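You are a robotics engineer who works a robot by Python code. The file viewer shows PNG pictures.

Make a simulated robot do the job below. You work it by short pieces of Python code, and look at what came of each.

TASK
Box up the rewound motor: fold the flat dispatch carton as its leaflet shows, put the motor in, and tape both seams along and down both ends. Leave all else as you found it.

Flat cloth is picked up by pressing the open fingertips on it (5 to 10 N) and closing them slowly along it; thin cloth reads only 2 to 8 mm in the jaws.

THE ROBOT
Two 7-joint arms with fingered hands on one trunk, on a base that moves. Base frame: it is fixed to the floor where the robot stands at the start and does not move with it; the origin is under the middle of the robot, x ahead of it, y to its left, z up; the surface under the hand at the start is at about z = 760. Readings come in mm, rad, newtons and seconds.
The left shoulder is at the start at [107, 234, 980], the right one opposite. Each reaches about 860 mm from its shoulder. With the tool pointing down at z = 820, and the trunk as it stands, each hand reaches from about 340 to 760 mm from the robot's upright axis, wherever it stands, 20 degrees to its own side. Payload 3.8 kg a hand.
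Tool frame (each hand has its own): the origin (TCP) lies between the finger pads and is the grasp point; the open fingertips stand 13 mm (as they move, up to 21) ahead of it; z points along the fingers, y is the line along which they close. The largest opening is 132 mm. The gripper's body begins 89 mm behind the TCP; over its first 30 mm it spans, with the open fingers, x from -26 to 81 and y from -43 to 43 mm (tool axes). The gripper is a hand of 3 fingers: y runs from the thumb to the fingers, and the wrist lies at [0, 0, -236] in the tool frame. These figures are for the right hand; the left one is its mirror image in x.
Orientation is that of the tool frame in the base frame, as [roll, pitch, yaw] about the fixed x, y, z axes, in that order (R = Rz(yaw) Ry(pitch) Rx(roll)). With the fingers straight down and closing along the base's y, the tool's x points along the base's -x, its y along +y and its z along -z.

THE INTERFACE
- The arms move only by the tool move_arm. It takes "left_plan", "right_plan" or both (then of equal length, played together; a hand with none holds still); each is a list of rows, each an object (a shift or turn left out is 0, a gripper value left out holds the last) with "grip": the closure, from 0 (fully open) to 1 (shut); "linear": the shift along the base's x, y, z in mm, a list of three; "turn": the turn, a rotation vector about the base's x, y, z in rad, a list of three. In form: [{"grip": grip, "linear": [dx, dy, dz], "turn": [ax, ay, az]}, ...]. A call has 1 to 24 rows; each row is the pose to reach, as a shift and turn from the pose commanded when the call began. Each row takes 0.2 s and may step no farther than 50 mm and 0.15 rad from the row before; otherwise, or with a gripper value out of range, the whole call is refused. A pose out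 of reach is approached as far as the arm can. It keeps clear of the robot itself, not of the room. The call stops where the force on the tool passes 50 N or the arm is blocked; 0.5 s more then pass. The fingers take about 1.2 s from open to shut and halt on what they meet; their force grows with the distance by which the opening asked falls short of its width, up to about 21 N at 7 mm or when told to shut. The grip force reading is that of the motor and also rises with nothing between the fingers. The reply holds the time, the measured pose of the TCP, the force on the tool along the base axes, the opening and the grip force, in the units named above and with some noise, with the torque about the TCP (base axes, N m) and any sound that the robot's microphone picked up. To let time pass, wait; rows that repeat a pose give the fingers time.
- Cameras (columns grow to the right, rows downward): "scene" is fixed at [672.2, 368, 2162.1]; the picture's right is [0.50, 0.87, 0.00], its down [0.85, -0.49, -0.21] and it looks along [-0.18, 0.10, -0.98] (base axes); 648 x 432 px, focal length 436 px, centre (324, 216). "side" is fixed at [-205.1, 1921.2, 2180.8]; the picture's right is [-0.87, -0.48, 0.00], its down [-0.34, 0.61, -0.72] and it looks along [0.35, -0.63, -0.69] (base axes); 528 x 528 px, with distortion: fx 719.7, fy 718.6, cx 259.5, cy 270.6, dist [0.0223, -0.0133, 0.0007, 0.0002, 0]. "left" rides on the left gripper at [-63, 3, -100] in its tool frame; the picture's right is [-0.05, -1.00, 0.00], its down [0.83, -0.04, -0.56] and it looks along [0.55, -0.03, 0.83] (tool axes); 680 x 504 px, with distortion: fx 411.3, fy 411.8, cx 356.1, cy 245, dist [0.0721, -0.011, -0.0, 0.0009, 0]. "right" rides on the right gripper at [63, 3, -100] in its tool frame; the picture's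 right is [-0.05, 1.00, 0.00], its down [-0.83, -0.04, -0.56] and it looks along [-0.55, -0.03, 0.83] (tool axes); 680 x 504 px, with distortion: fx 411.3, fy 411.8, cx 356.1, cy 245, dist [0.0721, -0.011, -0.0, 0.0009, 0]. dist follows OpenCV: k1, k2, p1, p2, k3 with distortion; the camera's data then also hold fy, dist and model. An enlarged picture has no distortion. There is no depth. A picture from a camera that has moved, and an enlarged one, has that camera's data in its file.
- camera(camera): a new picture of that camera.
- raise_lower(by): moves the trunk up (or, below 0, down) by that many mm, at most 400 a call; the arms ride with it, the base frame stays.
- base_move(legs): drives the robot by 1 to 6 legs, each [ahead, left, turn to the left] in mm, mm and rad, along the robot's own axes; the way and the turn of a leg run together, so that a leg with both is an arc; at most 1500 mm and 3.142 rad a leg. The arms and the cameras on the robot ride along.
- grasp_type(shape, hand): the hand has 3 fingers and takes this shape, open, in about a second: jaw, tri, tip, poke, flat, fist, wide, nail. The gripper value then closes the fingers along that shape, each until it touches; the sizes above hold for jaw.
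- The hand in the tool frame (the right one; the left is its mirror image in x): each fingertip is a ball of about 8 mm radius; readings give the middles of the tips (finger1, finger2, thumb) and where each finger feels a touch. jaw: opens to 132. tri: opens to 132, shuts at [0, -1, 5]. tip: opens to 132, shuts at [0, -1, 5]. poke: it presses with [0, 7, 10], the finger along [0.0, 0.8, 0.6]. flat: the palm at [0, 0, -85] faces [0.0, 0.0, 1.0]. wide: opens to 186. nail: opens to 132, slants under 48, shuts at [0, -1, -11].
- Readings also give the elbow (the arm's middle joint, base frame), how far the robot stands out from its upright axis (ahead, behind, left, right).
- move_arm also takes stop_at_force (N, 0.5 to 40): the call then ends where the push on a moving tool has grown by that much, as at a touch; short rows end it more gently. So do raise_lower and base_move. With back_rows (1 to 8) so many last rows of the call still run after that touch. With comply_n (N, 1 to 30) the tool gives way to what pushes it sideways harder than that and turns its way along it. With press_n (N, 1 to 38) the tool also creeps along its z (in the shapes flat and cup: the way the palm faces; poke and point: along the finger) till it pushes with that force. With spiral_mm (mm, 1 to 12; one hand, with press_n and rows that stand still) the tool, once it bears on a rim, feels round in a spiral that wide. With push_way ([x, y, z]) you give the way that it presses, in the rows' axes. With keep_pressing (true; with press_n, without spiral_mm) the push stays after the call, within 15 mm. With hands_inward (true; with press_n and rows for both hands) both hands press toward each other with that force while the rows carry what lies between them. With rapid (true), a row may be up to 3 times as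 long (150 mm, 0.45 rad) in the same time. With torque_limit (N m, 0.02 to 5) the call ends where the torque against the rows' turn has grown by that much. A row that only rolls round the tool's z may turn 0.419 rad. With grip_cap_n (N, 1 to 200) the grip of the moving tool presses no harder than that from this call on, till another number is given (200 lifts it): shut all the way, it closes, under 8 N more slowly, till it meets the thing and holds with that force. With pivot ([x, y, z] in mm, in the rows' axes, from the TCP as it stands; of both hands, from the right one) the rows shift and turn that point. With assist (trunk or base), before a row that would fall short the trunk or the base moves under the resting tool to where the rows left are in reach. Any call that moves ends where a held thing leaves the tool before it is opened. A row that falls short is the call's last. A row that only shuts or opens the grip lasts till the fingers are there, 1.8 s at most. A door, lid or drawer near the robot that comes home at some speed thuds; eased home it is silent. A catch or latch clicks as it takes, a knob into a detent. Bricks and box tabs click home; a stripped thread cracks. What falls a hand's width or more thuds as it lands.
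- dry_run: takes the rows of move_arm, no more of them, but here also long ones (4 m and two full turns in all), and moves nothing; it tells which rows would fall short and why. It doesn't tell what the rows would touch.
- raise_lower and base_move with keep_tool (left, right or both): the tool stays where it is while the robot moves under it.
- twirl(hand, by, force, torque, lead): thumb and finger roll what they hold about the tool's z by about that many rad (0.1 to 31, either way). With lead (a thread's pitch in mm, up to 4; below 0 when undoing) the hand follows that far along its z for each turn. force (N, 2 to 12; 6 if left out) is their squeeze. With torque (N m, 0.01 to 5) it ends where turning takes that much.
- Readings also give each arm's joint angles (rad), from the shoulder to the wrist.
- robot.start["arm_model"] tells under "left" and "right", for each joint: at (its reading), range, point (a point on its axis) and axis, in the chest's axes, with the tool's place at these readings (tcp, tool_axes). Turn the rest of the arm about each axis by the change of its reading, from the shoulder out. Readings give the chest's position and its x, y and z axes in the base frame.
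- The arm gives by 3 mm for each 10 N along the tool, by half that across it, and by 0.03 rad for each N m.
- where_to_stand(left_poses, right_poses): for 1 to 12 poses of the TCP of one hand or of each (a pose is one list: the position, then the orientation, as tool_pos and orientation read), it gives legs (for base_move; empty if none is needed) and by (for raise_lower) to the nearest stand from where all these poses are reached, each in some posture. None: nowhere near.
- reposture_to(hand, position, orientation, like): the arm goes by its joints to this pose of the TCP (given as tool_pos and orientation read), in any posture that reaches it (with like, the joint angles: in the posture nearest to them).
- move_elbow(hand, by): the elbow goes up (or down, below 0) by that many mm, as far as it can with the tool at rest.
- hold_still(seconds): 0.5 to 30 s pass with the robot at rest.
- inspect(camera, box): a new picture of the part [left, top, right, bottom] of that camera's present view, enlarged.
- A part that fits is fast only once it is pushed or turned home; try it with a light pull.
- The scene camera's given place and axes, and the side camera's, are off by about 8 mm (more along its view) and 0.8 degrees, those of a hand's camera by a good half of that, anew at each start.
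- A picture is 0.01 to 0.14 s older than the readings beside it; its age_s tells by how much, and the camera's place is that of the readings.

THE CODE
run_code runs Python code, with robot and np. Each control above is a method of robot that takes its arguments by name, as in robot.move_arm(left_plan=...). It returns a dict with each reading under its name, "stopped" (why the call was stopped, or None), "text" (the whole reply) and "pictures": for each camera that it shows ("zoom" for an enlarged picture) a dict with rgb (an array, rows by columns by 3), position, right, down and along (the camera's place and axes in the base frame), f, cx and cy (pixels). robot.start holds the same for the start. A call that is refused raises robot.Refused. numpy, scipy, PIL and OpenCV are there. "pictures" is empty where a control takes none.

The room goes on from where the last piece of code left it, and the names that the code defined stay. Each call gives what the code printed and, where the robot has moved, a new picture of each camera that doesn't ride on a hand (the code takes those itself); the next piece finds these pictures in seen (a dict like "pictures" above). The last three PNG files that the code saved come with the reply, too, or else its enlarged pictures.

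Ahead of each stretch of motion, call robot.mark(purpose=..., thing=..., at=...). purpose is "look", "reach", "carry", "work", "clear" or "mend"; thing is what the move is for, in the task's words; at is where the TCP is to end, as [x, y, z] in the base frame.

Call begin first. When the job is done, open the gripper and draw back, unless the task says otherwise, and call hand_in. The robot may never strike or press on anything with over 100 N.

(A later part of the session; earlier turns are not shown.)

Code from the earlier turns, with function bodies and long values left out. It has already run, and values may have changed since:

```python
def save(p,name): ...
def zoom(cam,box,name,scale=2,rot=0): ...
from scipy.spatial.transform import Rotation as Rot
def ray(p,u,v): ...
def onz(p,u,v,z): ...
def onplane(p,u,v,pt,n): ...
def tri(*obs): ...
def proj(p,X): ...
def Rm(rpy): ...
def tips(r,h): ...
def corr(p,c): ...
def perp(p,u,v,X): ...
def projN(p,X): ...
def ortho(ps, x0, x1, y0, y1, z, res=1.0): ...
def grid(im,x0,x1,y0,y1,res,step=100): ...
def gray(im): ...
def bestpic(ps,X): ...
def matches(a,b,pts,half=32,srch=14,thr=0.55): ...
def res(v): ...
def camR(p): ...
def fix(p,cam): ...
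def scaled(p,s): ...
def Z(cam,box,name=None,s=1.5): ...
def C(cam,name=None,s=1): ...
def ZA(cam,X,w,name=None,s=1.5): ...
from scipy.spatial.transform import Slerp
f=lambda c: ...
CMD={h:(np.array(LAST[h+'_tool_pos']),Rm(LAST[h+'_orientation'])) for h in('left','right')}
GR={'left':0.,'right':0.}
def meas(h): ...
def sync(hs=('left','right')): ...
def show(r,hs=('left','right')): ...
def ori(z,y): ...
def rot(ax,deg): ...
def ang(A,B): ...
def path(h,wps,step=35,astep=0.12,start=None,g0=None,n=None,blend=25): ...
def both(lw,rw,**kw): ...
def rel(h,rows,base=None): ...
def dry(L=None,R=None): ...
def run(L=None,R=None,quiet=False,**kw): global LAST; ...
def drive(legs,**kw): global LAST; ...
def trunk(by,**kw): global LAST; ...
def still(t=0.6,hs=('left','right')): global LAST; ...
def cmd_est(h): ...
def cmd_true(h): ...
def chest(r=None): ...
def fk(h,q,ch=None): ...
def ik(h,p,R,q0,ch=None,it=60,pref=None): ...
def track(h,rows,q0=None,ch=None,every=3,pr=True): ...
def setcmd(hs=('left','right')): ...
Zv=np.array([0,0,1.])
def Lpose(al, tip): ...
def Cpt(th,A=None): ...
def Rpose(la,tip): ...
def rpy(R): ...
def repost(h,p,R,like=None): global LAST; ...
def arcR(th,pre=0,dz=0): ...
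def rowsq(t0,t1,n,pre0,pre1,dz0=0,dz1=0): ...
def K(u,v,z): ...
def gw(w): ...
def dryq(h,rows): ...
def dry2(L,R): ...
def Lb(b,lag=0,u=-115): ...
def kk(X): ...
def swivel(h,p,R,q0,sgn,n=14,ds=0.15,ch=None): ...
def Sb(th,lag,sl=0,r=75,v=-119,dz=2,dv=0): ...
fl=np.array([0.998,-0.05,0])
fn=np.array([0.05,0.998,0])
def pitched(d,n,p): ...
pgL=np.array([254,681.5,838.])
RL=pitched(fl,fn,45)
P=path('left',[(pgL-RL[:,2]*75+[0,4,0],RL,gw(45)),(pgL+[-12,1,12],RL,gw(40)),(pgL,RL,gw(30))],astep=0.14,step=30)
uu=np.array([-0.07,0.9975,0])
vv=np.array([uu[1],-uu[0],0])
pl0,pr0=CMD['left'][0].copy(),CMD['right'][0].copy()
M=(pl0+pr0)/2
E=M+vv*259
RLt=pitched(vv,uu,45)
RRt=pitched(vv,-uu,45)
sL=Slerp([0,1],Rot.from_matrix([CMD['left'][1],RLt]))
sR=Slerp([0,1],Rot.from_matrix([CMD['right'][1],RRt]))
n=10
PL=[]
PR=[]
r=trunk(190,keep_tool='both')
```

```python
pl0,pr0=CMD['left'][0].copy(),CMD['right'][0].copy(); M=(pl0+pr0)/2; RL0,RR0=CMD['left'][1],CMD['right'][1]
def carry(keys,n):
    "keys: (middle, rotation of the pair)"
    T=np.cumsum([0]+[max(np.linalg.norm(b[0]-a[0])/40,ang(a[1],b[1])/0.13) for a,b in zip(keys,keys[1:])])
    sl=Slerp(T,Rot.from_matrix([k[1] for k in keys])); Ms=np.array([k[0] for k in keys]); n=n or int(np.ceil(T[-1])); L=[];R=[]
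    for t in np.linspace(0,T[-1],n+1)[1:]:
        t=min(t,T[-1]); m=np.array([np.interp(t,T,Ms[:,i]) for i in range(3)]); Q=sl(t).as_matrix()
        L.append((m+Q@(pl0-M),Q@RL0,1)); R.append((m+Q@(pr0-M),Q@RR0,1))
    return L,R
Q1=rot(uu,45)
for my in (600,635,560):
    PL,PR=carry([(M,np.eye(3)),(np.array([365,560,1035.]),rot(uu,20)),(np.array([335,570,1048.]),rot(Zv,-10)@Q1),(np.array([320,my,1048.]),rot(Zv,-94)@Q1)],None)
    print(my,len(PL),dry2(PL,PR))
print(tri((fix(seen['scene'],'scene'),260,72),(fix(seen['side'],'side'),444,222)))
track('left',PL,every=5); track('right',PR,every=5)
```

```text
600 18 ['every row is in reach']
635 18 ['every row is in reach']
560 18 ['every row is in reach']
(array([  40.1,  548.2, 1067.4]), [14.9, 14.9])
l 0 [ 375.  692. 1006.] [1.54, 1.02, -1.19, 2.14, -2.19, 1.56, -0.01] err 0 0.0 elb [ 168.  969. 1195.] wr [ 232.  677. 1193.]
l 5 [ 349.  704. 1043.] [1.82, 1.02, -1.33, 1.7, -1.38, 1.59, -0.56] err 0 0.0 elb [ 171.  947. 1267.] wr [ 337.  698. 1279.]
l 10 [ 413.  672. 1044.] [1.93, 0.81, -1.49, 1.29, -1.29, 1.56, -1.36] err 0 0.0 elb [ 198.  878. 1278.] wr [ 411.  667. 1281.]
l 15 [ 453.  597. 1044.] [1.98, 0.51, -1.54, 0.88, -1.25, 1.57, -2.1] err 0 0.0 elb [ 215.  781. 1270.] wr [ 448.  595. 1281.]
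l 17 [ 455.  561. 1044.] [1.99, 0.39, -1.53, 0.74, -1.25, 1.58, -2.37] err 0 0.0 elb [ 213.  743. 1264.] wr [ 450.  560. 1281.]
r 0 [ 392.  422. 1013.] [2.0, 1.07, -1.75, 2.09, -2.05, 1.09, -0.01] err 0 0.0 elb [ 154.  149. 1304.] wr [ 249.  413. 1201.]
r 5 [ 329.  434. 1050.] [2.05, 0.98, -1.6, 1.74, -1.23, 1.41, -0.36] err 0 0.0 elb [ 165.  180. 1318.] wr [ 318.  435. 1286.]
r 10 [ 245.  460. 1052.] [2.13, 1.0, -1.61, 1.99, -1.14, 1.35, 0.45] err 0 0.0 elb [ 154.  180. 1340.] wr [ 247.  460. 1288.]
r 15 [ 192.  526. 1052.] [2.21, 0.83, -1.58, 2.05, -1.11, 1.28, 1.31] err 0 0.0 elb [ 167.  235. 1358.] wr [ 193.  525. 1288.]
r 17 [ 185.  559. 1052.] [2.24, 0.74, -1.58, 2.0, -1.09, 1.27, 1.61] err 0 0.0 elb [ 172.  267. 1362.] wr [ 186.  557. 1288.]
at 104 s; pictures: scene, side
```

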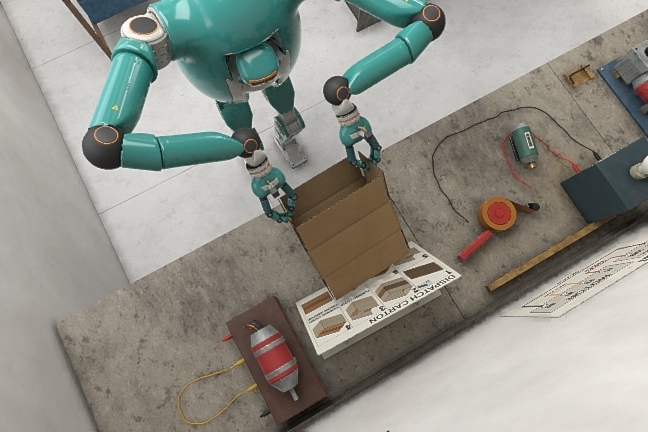

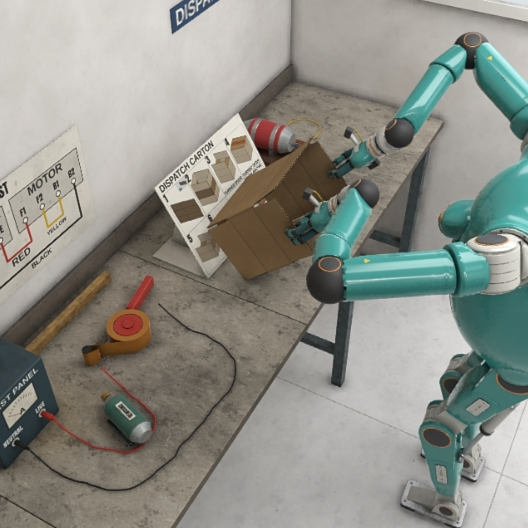

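```python
def pair(m,Q,sh=0,dzl=0):
    S=rot(Zv,sh)
    return (m+Q@(pl0-M)+Zv*dzl,S@Q@RL0,1),(m+Q@(pr0-M)-Zv*dzl,S@Q@RR0,1)
keys=[pair(np.array([365,560,1035.]),rot(uu,20)),pair(np.array([338,572,1048.]),Q1,0,1.5)]
for yw,sh in [(-20,18),(-41,39),(-55,39),(-75,18),(-94,0)]:
    f=-yw/94; keys.append(pair(np.array([338-18*f,572+58*f,1048.]),rot(Zv,yw)@Q1,sh,1.5))
def multi(keys,step=35,astep=0.125):
    "two-hand keys with a common clock"
    L=[];R=[]; a=(CMD['left']+(GR['left'],),CMD['right']+(GR['right'],))
    Ks=[a]+list(keys); T=[0]
    for x,y in zip(Ks,Ks[1:]): T.append(T[-1]+max(1e-3,*[max(np.linalg.norm(y[i][0]-x[i][0])/step,ang(x[i][1],y[i][1])/astep,abs(x[i][2]-y[i][2])*6) for i in(0,1)]))
    ts=np.linspace(0,T[-1],int(np.ceil(T[-1]))+1)[1:]; ts[-1]=T[-1]; out=[]
    for i in(0,1):
        sl=Slerp(T,Rot.from_matrix([k[i][1] for k in Ks])); P=np.array([k[i][0] for k in Ks],float)
        out.append([(np.array([np.interp(t,T,P[:,j]) for j in range(3)]),sl(t).as_matrix(),float(np.interp(t,T,[k[i][2] for k in Ks]))) for t in ts])
    return out
PL,PR=multi(keys,step=28); print(len(PL)); idx=np.linspace(0,len(PL)-1,min(24,len(PL))).round().astype(int)
d=dry2([PL[i] for i in idx],[PR[i] for i in idx]); print(d)
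if d==['every row is in reach']:
    r=run(PL,PR,grip_cap_n=200)
    s2=ZA('side',[330,620,900],210,'a.png',2); s1=ZA('scene',[330,620,950],230,'b.png',2)
```

```text
24
['every row is in reach']
t 109.1 stopped: None
  left [ 455.6  632.6 1048.7] z [0.03, 0.0, -1.0] y [1.0, 0.02, 0.03] F [0.3, -0.5, -0.9] T [0.0, 0.03, -0.01] w 0.0 gf 21.4 
      q [1.794, 0.553, -1.159, 0.939, -1.58, 1.73, -2.356] elb [219.9, 811.8, 1234.3]
  right [ 184.1  628.6 1051.3] z [-0.0, -0.0, -1.0] y [-1.0, -0.0, 0.0] F [0.9, -0.9, -1.3] T [0.01, 0.01, -0.03] w 0.1 gf 20.7 
      q [2.457, 0.492, -1.798, 1.789, -0.855, 1.089, 1.484] elb [142.0, 359.2, 1411.0]
  > left_touch: [[-10.4, 1.7, 4.5], [12.0, 2.4, 5.3], [-0.9, -1.8, 4.7]]
  > right_touch: [[11.9, 3.0, 4.6], [-11.8, 0.2, 5.2], [-0.2, -2.1, 2.3]]
  > left joints allow a turn about the tool's z of: [0.524, -5.236]
  > right joints allow a turn about the tool's z of: [2.269, -4.712]
at 109 s; pictures: scene, side, a.png, b.png
```

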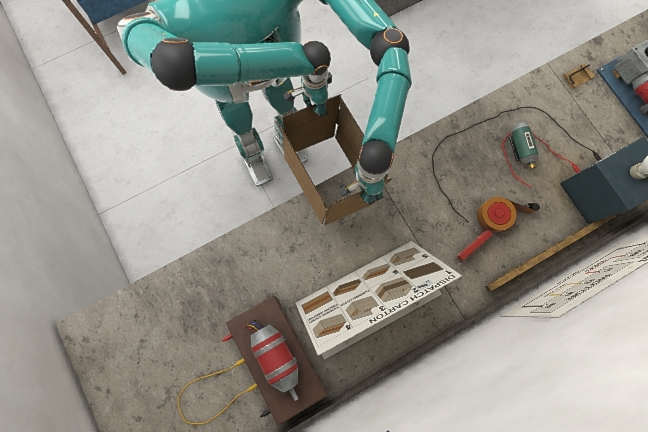

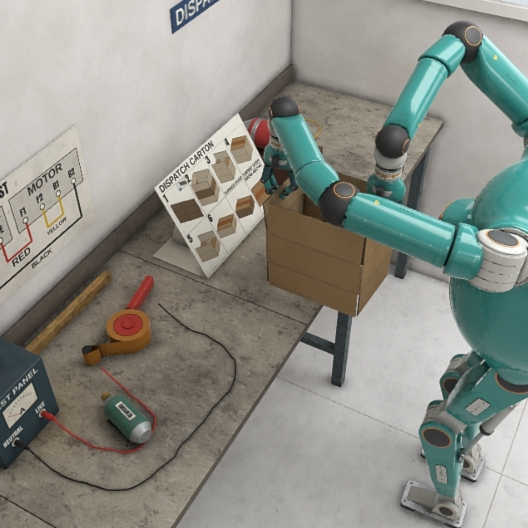

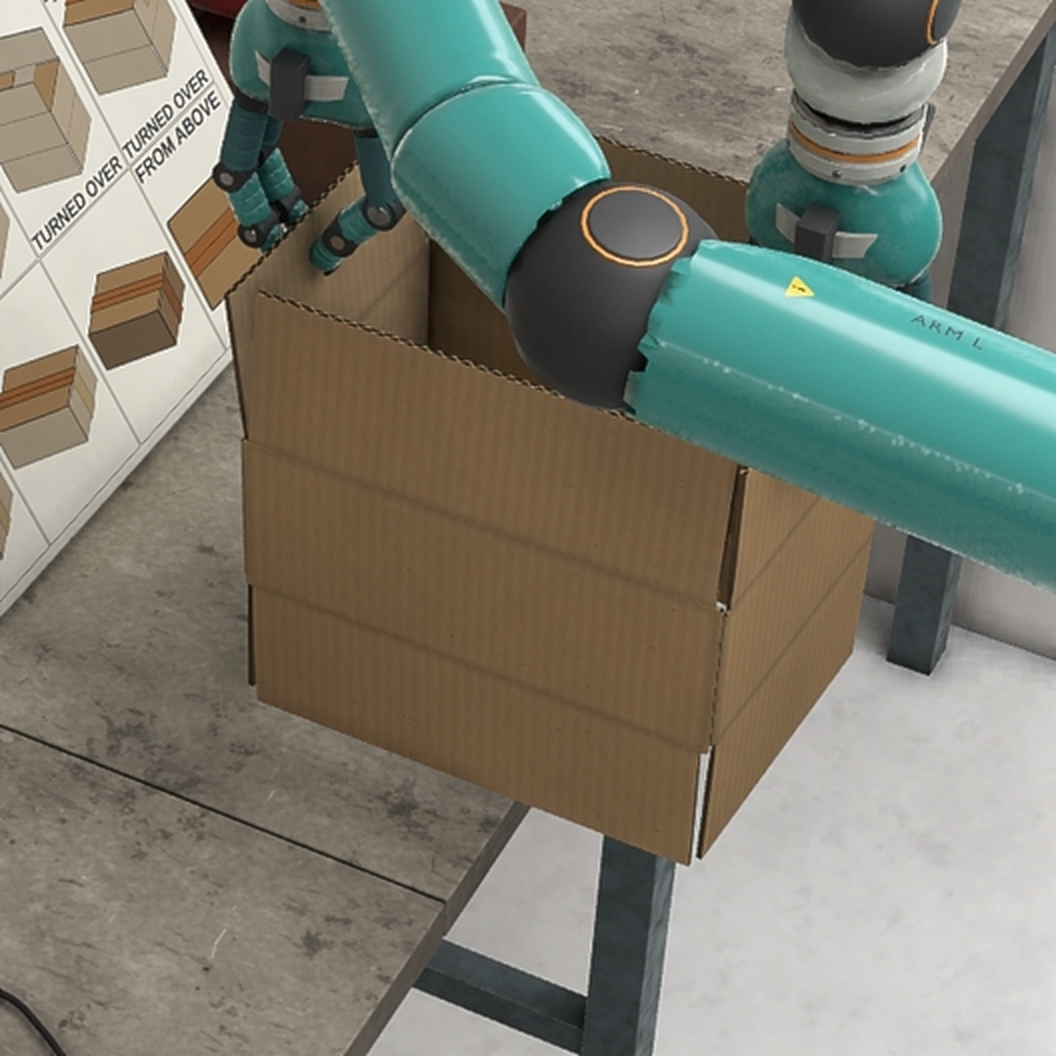

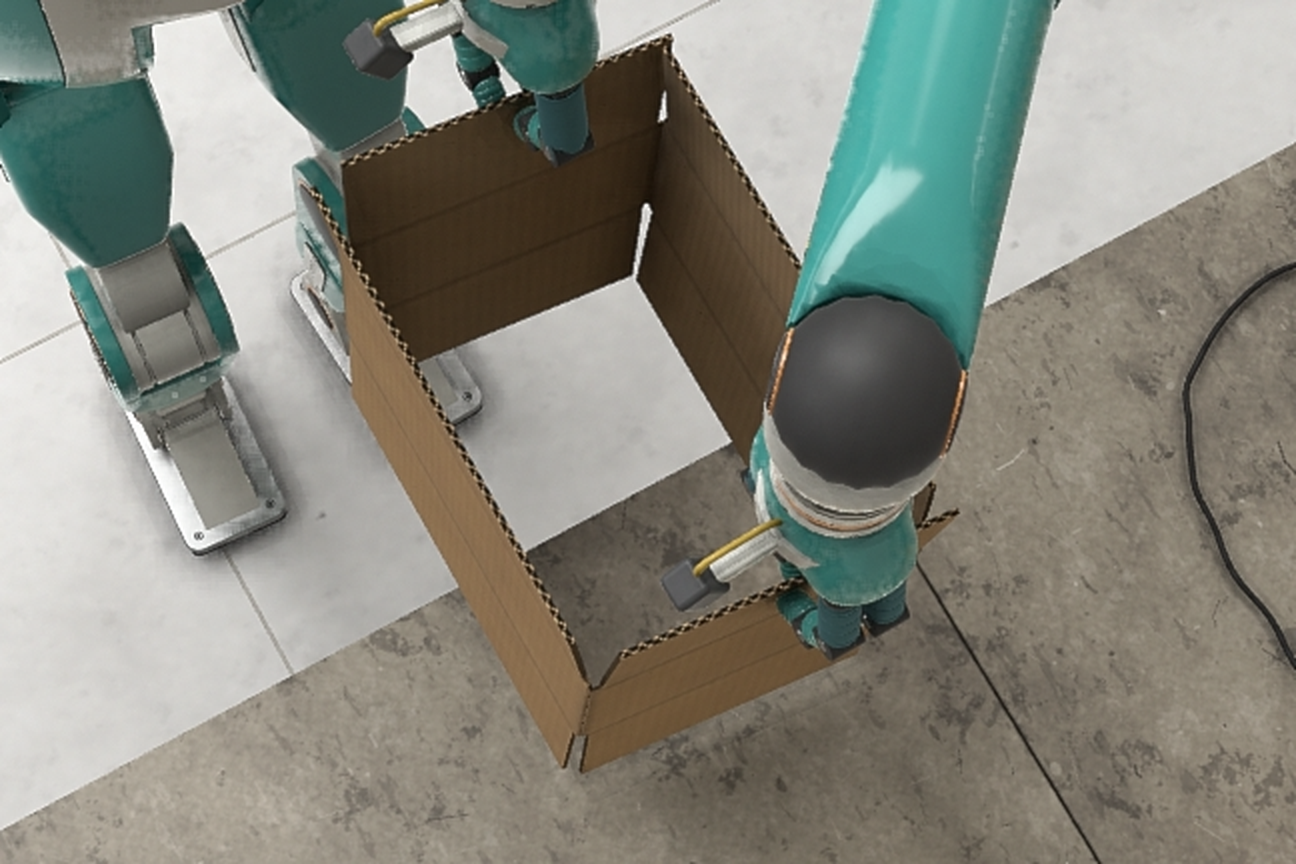

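```python
G=dict(Btop=tri((s1,668,38),(s2,740,467)),Bup=tri((s1,663,120),(s2,723,608)),Blow=tri((s1,647,203),(s2,706,751)),Bbot=tri((s1,637,277),(s2,695,861)),AtopL=tri((s1,932,485),(s2,260,293)),AtopS=tri((s1,959,511),(s2,228,293)))
for k,v in G.items(): print(k,v[0],v[1])
zu=G['Bup'][0][2]; zl=G['Blow'][0][2]; zb=G['Bbot'][0][2]; zt=G['Btop'][0][2]
print('D up',onz(s1,592,689,zu),'D low',onz(s1,578,736,zl),'D bot',onz(s1,566,768,zb),onz(s1,581,772,zb),'Dtop S',onz(s1,621,656,zt),'Ctop S',onz(s1,343,164,zt),'Ctop L',onz(s1,303,182,zt),'Abot',onz(s2,256,698,zb),'Aup',onz(s2,244,438,zu))
```

```text
Btop [ 191.7  704.  1067.5] [0.9, 0.9]
Bup [191.4 705.8 978.7] [0.2, 0.2]
Blow [190.8 702.5 877.5] [1.3, 1.3]
Bbot [193.6 696.3 788.2] [1.0, 1.0]
AtopL [ 448.2  698.9 1068.9] [0.1, 0.1]
AtopS [ 464.   703.9 1066.3] [0.5, 0.5]
D up [439.  524.8 978.7] D low [438.  519.2 877.5] D bot [434.7 514.8 788.2] [440.9 521.1 788.2] Dtop S [ 449.3  532.1 1067.5] Ctop S [ 173.4  534.6 1067.5] Ctop L [ 172.4  513.5 1067.5] Abot [449.6 699.4 788.2] Aup [453.2 706.3 978.7]
at 109 s; pictures: none, as the robot has not moved
```

```python
r=drive([[131,186,0.006]])
pl1,pr1=CMD['left'][0].copy(),CMD['right'][0].copy(); RL1,RR1=CMD['left'][1],CMD['right'][1]
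def shear(sh,dz=0): return (pl1+Zv*dz,rot(Zv,sh)@RL1,1),(pr1+Zv*dz,rot(Zv,sh)@RR1,1)
robot.mark(purpose='work',thing='square the carton sleeve',at=[float(x) for x in pl1])
PL,PR=multi([shear(52,-8)],astep=0.14); print(dry2(PL,PR))
r=run(PL,PR)
s1=ZA('scene',[445,800,950],230,'b.png',2)
```

```text
t 111.7 stopped: None
  left [ 585.6  820.3 1046.7] z [0.02, 0.0, -1.0] y [1.0, 0.03, 0.02] F [0.0, 0.7, -0.2] T [-0.01, 0.03, -0.04] w 0.0 gf 20.8 
      q [1.794, 0.553, -1.157, 0.939, -1.58, 1.73, -2.353] elb [348.4, 999.6, 1235.3]
  right [ 315.6  815.4 1051.4] z [-0.0, 0.0, -1.0] y [-1.0, -0.01, 0.0] F [-0.1, -0.2, -1.4] T [0.02, -0.01, -0.05] w 0.1 gf 20.8 
      q [2.457, 0.496, -1.798, 1.792, -0.857, 1.087, 1.484] elb [271.5, 545.5, 1408.8]
  > left_touch: [[-11.5, 1.3, 3.5], [12.2, 3.2, 5.2], [-1.0, -2.1, 3.6]]
  > right_touch: [[11.3, 2.6, 5.2], [-11.1, 0.8, 5.1], [-0.3, -1.6, 3.4]]
  base [-5.5, 734.3, 0.005] chest [-14.3, 735.9, 1174.4]
['every row is in reach']
t 113.5 stopped: None
  left [ 586.5  820.3 1039.9] z [0.01, 0.02, -1.0] y [0.59, 0.8, 0.03] F [-2.4, 0.6, -0.3] T [-0.02, 0.03, -0.16] w 0.0 gf 21.1 
      q [1.792, 0.534, -1.175, 0.916, -1.583, 1.735, -1.452] elb [348.8, 993.9, 1230.2]
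  right [ 314.9  813.4 1043.4] z [-0.01, -0.0, -1.0] y [-0.61, -0.79, 0.01] F [0.5, -1.3, -0.6] T [-0.01, -0.01, -0.14] w 0.0 gf 21.1 
      q [2.299, 0.51, -1.639, 1.794, -1.023, 1.211, 0.689] elb [301.4, 530.8, 1372.7]
  > left_touch: [[-10.1, 0.2, 3.1], [12.8, 5.3, 5.1], [-0.2, -1.5, 5.0]]
  > right_touch: [[12.3, 4.1, 4.4], [-10.0, -0.1, 4.1], [-1.3, -2.0, 3.9]]
  > left joints allow a turn about the tool's z of: [1.396, -4.363]
  > right joints allow a turn about the tool's z of: [3.142, -3.84]
at 113 s; pictures: scene, side, b.png
```

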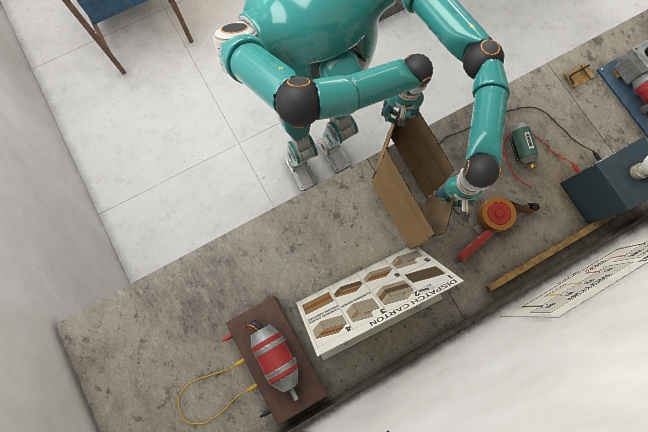

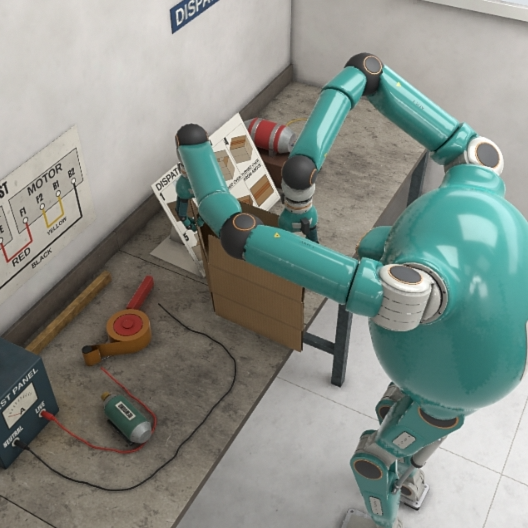

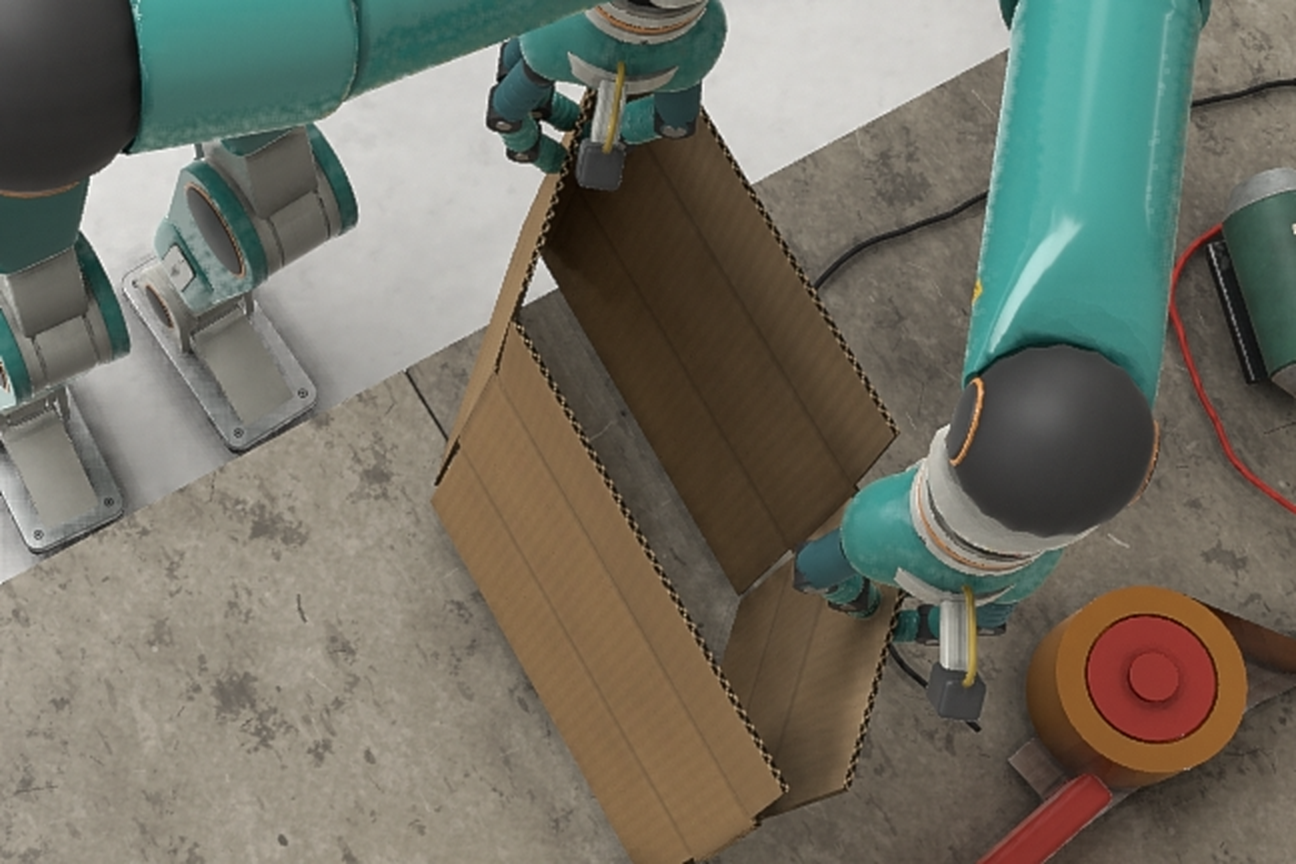

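```python
zt=1060; a1=onz(s1,848,788,zt); a2=onz(s1,901,592,zt); b1=onz(s1,515,322,zt); b2=onz(s1,785,790,zt)
d1=a2-a1; d2=b2-b1; print(a1,a2,b1,b2,'theta',np.degrees(np.arccos(d1@d2/np.linalg.norm(d1)/np.linalg.norm(d2))))
s3=ZA('scene',[650,700,800],130,'a.png',2)
s4=ZA('side',[650,740,800],110,'b.png',2)
for X in ([624,735.7,760],[772.1,735.2,1022.2]): print(proj(s3,X),proj(s4,X))
```

```text
[ 654.2  751.3 1060. ] [ 588.2  822.8 1060. ] [ 387.4  733.7 1060. ] [ 641.1  725.6 1060. ] theta 134.5744304673368
[678.5 333.4] [622.9 652.7]
[1179.1  668.4] [ 111.  -209.9]
at 113 s; pictures: a.png, b.png
```

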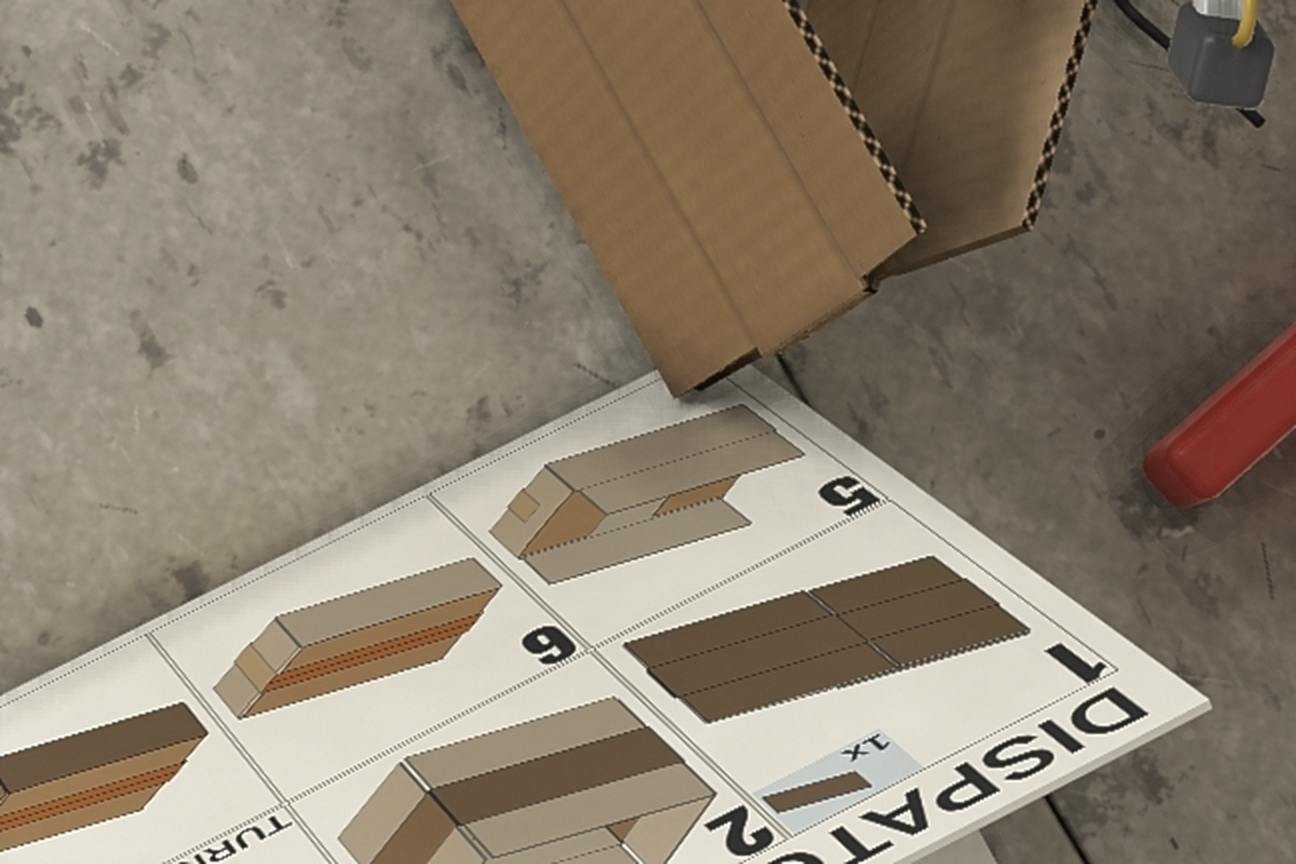

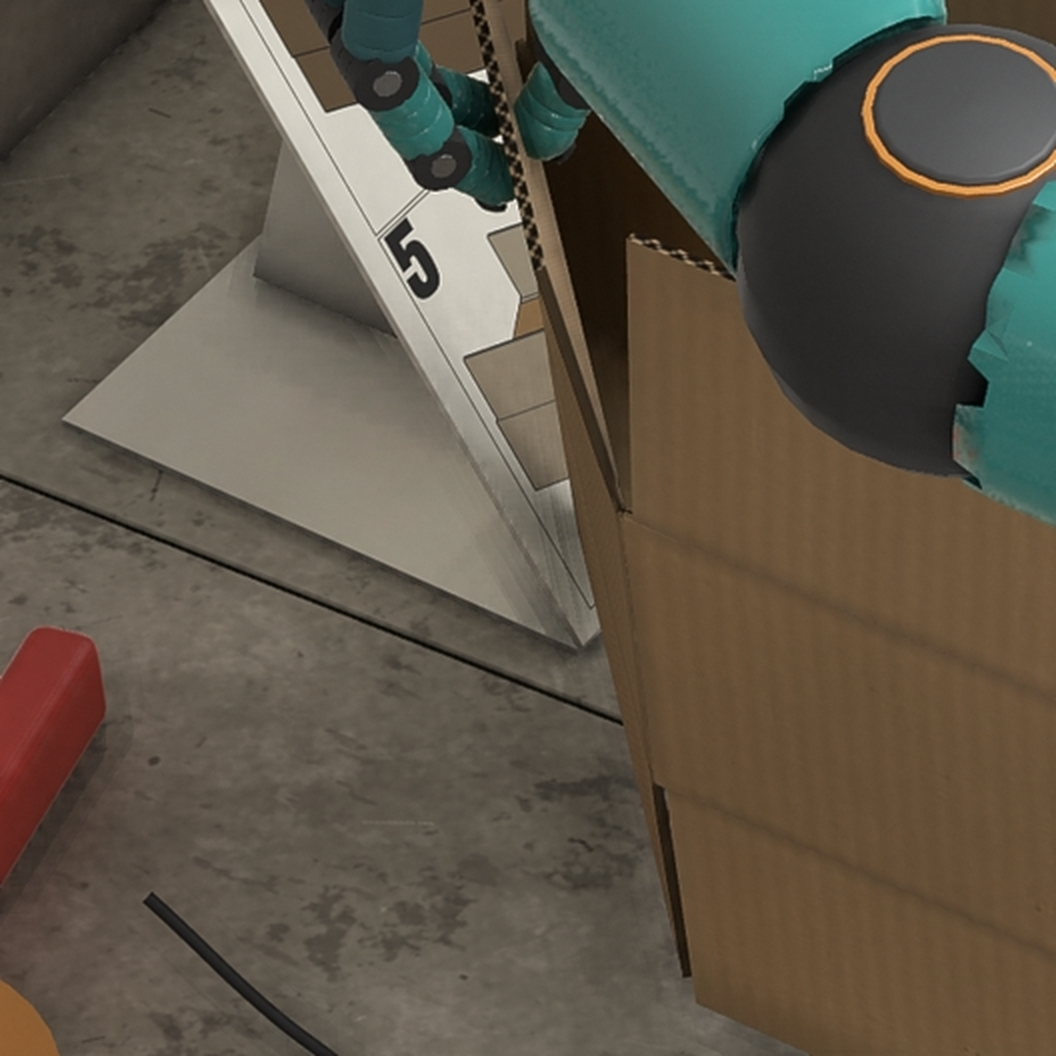

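```python
robot.mark(purpose='carry',thing='opened carton sleeve',at=[583,822,1021])
pl1=pl1+[-3,2,0]; pr1=pr1+[-3,5,0]
PL,PR=multi([shear(0,-18)],astep=0.14)
r=run(PL,PR,quiet=True)
PL,PR=multi([shear(0,-32)],step=5)
r=run(PL,PR,stop_at_force=1.5)
s1=ZA('scene',[445,800,950],230,'b.png',2); s2=ZA('side',[445,800,900],210,'a.png',2)
```

```text
t 116.5 stopped: stopped in row 3 (left hand): the force on the tool changed by as much as was asked; the commanded pose now lies on the row's line, as far along as the tool got
  left [ 583.1  820.  1021.5] z [0.02, 0.0, -1.0] y [1.0, 0.03, 0.02] F [0.0, 1.1, -0.8] T [0.02, -0.03, -0.06] w 0.0 gf 20.8 
      q [1.752, 0.567, -1.18, 0.99, -1.583, 1.688, -2.327] elb [349.6, 1006.6, 1216.8]
  right [ 311.4  820.1 1023.8] z [-0.01, 0.0, -1.0] y [-1.0, -0.01, 0.01] F [0.1, -0.2, 0.3] T [0.04, 0.05, -0.04] w 0.3 gf 20.9 
      q [2.423, 0.456, -1.813, 1.803, -0.901, 1.035, 1.518] elb [279.9, 553.5, 1398.3]
  > left_touch: [[-11.4, 1.5, 4.1], [12.1, 3.1, 4.2], [-0.5, -1.6, 3.4]]
  > right_touch: [[12.0, 1.8, 5.1], [-10.6, 1.0, 4.5], [0.5, -2.1, 3.8]]
  > left joints allow a turn about the tool's z of: [0.524, -5.236]
  > right joints allow a turn about the tool's z of: [2.269, -4.712]
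  > stopped in row 3 (left hand): the force on the tool changed by as much as was asked; the commanded pose now lies on the row's line, as far along as the tool got
at 116 s; pictures: scene, side, b.png, a.png
```

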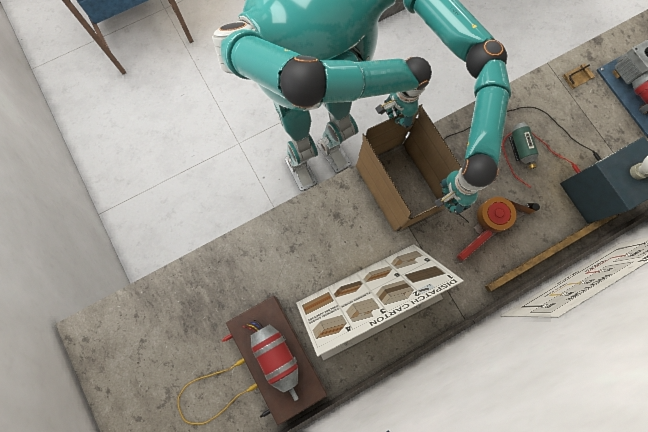

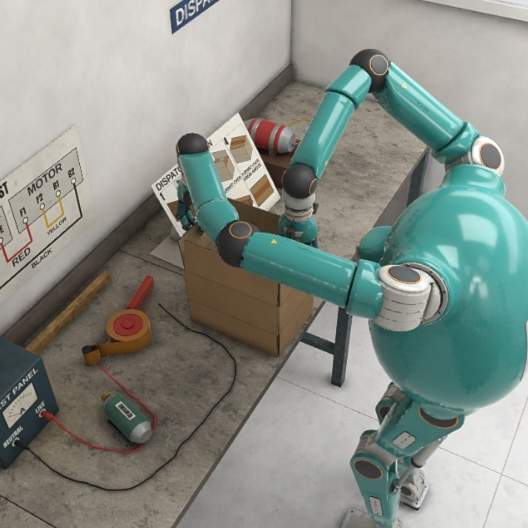

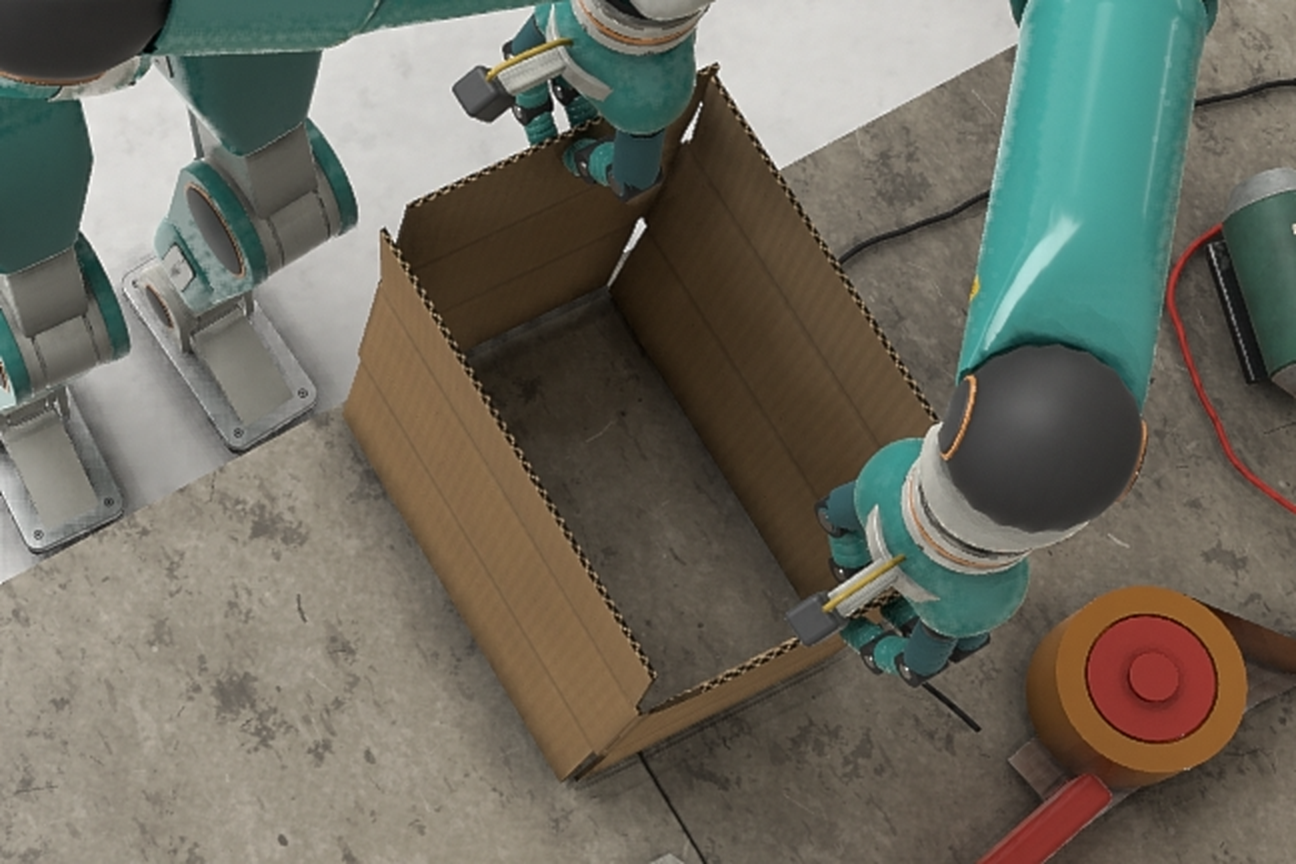

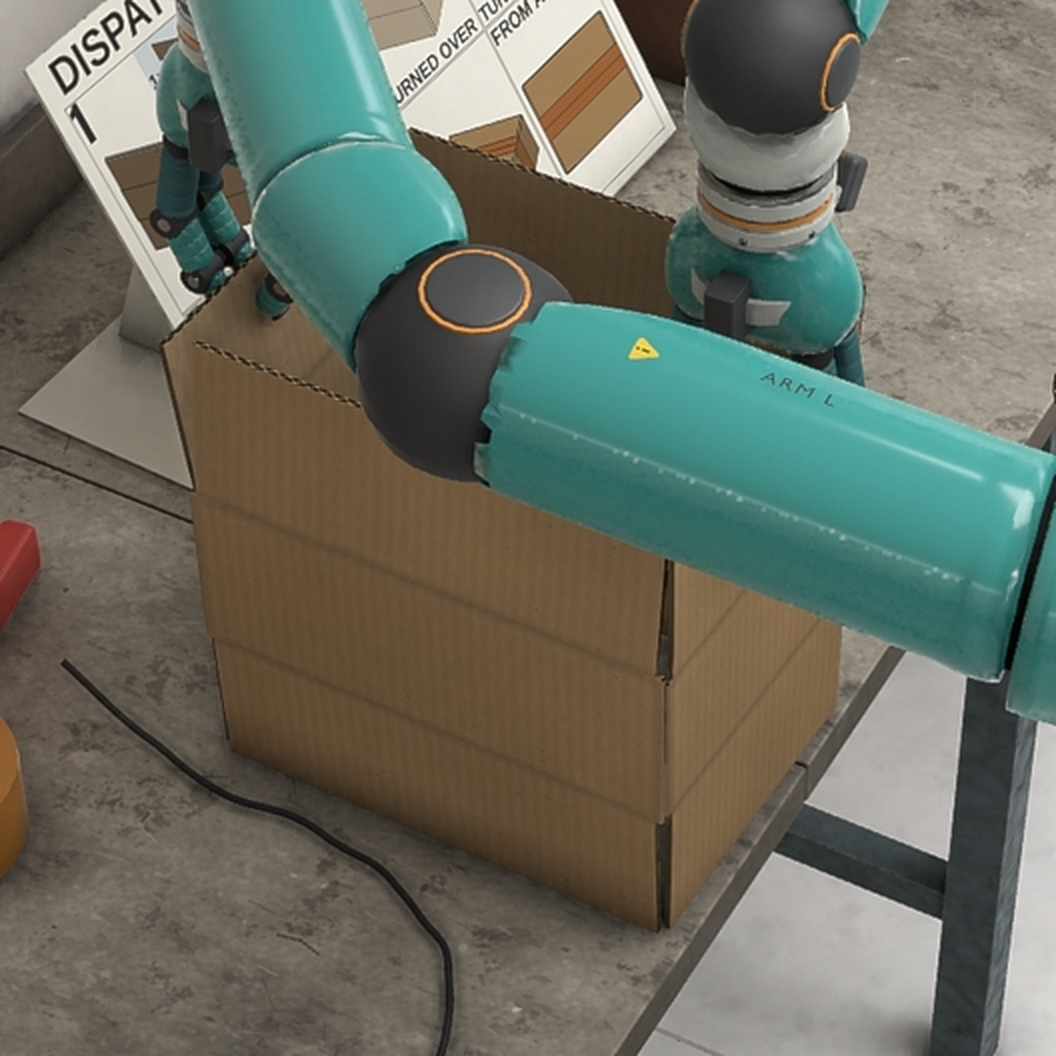

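```python
print('B up',tri((s1,683,141),(s2,664,679)),'B low',tri((s1,643,216),(s2,664,820)),'B bot',tri((s1,611,288),(s2,659,930)))
print('A up',onz(s2,192,490,951),'A low',onz(s2,210,637,850),'A bot',onz(s2,231,750,760),'AtopL',onz(s2,196,344,1041),'AtopS',onz(s2,162,345,1039))
print('D up',onz(s1,639,713,951),'D low',onz(s1,599,752,850),'D bot',onz(s1,562,782,760),'DtopL',onz(s1,654,677,1041),'DtopS',onz(s1,700,688,1040))
print('C up',onz(s1,380,280,951),'C low',onz(s1,359,355,850),'C bot',onz(s1,343,408,760),'CtopL',onz(s1,384,229,1041),'CtopS',onz(s1,407,205,1040))
print('BtopL',onz(s1,712,70,1041),onz(s1,935,420,1041),'BtopS',onz(s1,718,65,1040))
cl=C('left','a.png',1.5); cr=C('right','b.png',1.5)
```

```text
B up (array([316. , 900.4, 952.8]), [0.6, 0.6]) B low (array([315. , 900. , 853.4]), [0.6, 0.6]) B bot (array([319.9, 895.3, 762. ]), [0.1, 0.1])
A up [579.6 897.8 951. ] A low [577.  899.7 850. ] A bot [575.4 894.5 760. ] AtopL [ 575.1  888.2 1041. ] AtopS [ 590.3  894.7 1039. ]
D up [568.9 717.6 951. ] D low [568.4 716.4 850. ] D bot [566.1 712.4 760. ] DtopL [ 565.2  706.7 1041. ] DtopS [ 580.1  723.1 1040. ]
C up [305.2 719.9 951. ] C low [307.8 716.4 850. ] C bot [307.3 715.1 760. ] CtopL [ 310.5  708.7 1041. ] CtopS [ 304.7  725.2 1040. ]
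BtopL [ 316.   893.8 1041. ] [ 522.8  891.5 1041. ] BtopS [ 314.9  898.3 1040. ]
at 116 s; pictures: a.png, b.png
```

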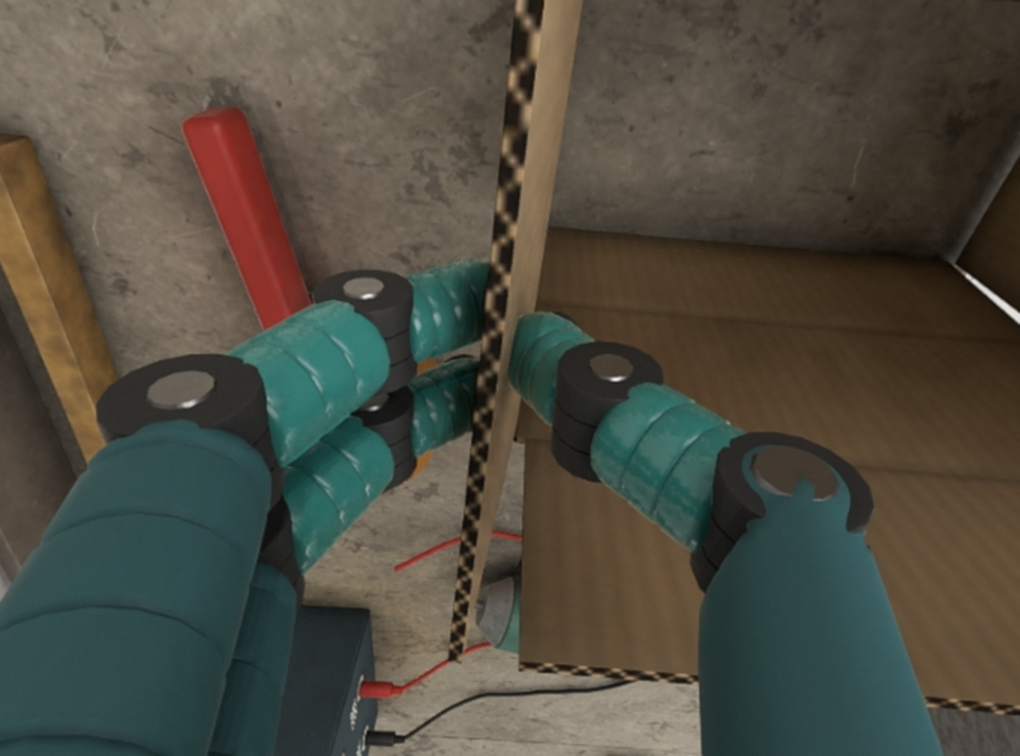

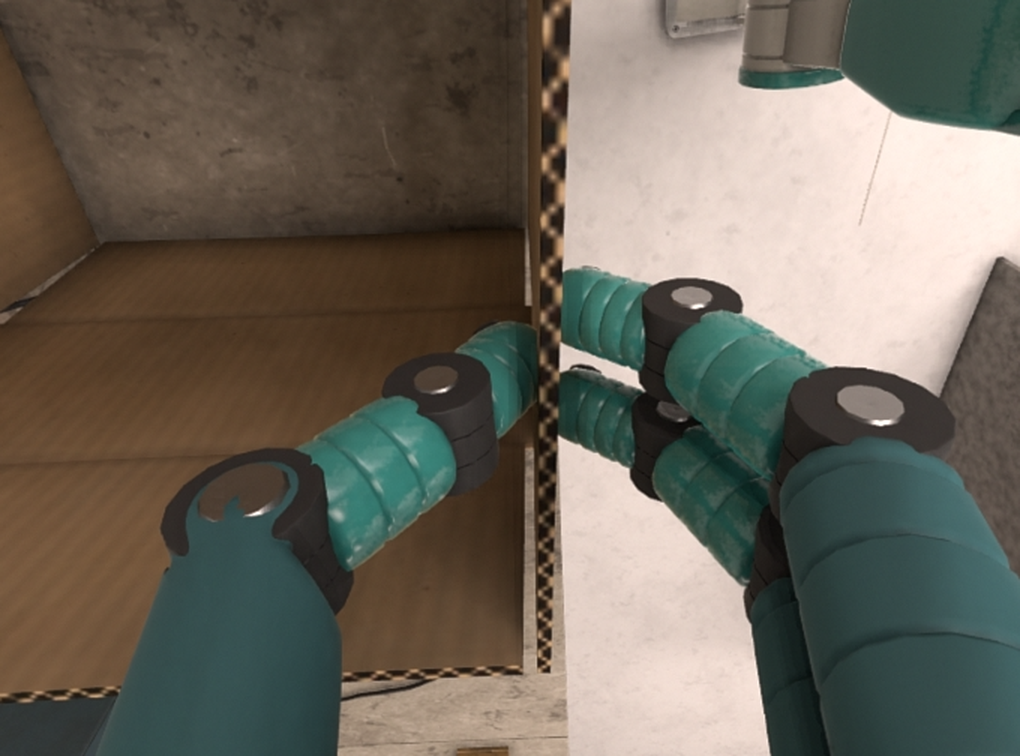

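```python
setcmd()
NL=ori([0,0,-1],[0,1,0]); NR=ori([0,0,-1],[0,-1,0]); g=gw(40)
pL,RL=CMD['left']; pR,RR=CMD['right']
robot.mark(purpose='reach',thing='long flaps of the carton',at=[443,893,1027])
r=run([(pL,RL,gw(26))],[(pR,RR,gw(26))],quiet=True)
keys=[((pL+[0,0,50],RL,g),(pR+[0,0,50],RR,g)),
      (([535,885,1075],rot(Zv,50)@RL,g),([350,740,1075],rot(Zv,50)@RR,g)),
      (([443,896,1068],NL,g),([443,708,1062],NR,g)),
      (([443,896,1028],NL,g),([443,708,1016],NR,g))]
PL,PR=multi(keys,astep=0.14); d=dry2(PL,PR); print(len(PL),d)
if d==['every row is in reach']: r=run(PL,PR)
s1=ZA('scene',[445,800,950],230,'b.png',2); cl=C('left','a.png',1.5)
```

```text
Traceback (most recent call last):
  File "code70", line 11, in <module>
    PL,PR=multi(keys,astep=0.14); d=dry2(PL,PR); print(len(PL),d)
          ~~~~~^^^^^^^^^^^^^^^^^
  File "code64", line 12, in multi
    for x,y in zip(Ks,Ks[1:]): T.append(T[-1]+max(1e-3,*[max(np.linalg.norm(y[i][0]-x[i][0])/step,ang(x[i][1],y[i][1])/astep,abs(x[i][2]-y[i][2])*6) for i in(0,1)]))
                                                                            ~~~~~~~^~~~~~~~
TypeError: unsupported operand type(s) for -: 'list' and 'list'
at 118 s; pictures: scene, side
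```

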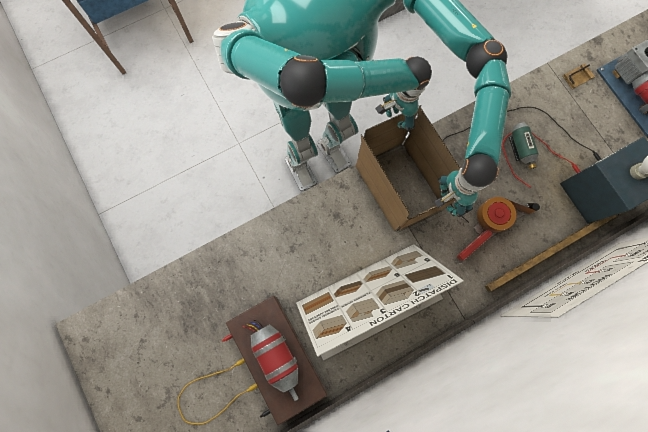

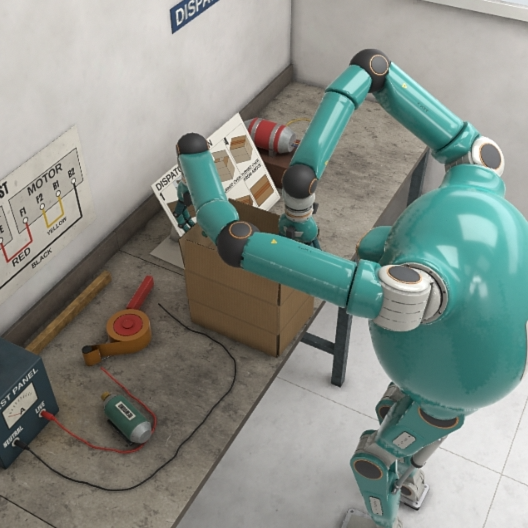

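```python
_multi=multi
def multi(keys,**kw): return _multi([tuple((np.array(w[0],float),w[1],w[2]) for w in k) for k in keys],**kw)
s1=ZA('scene',[445,800,950],230,'b.png',2); s2=ZA('side',[445,800,900],210,'a.png',2)
```

```text
at 118 s; pictures: b.png, a.png
```

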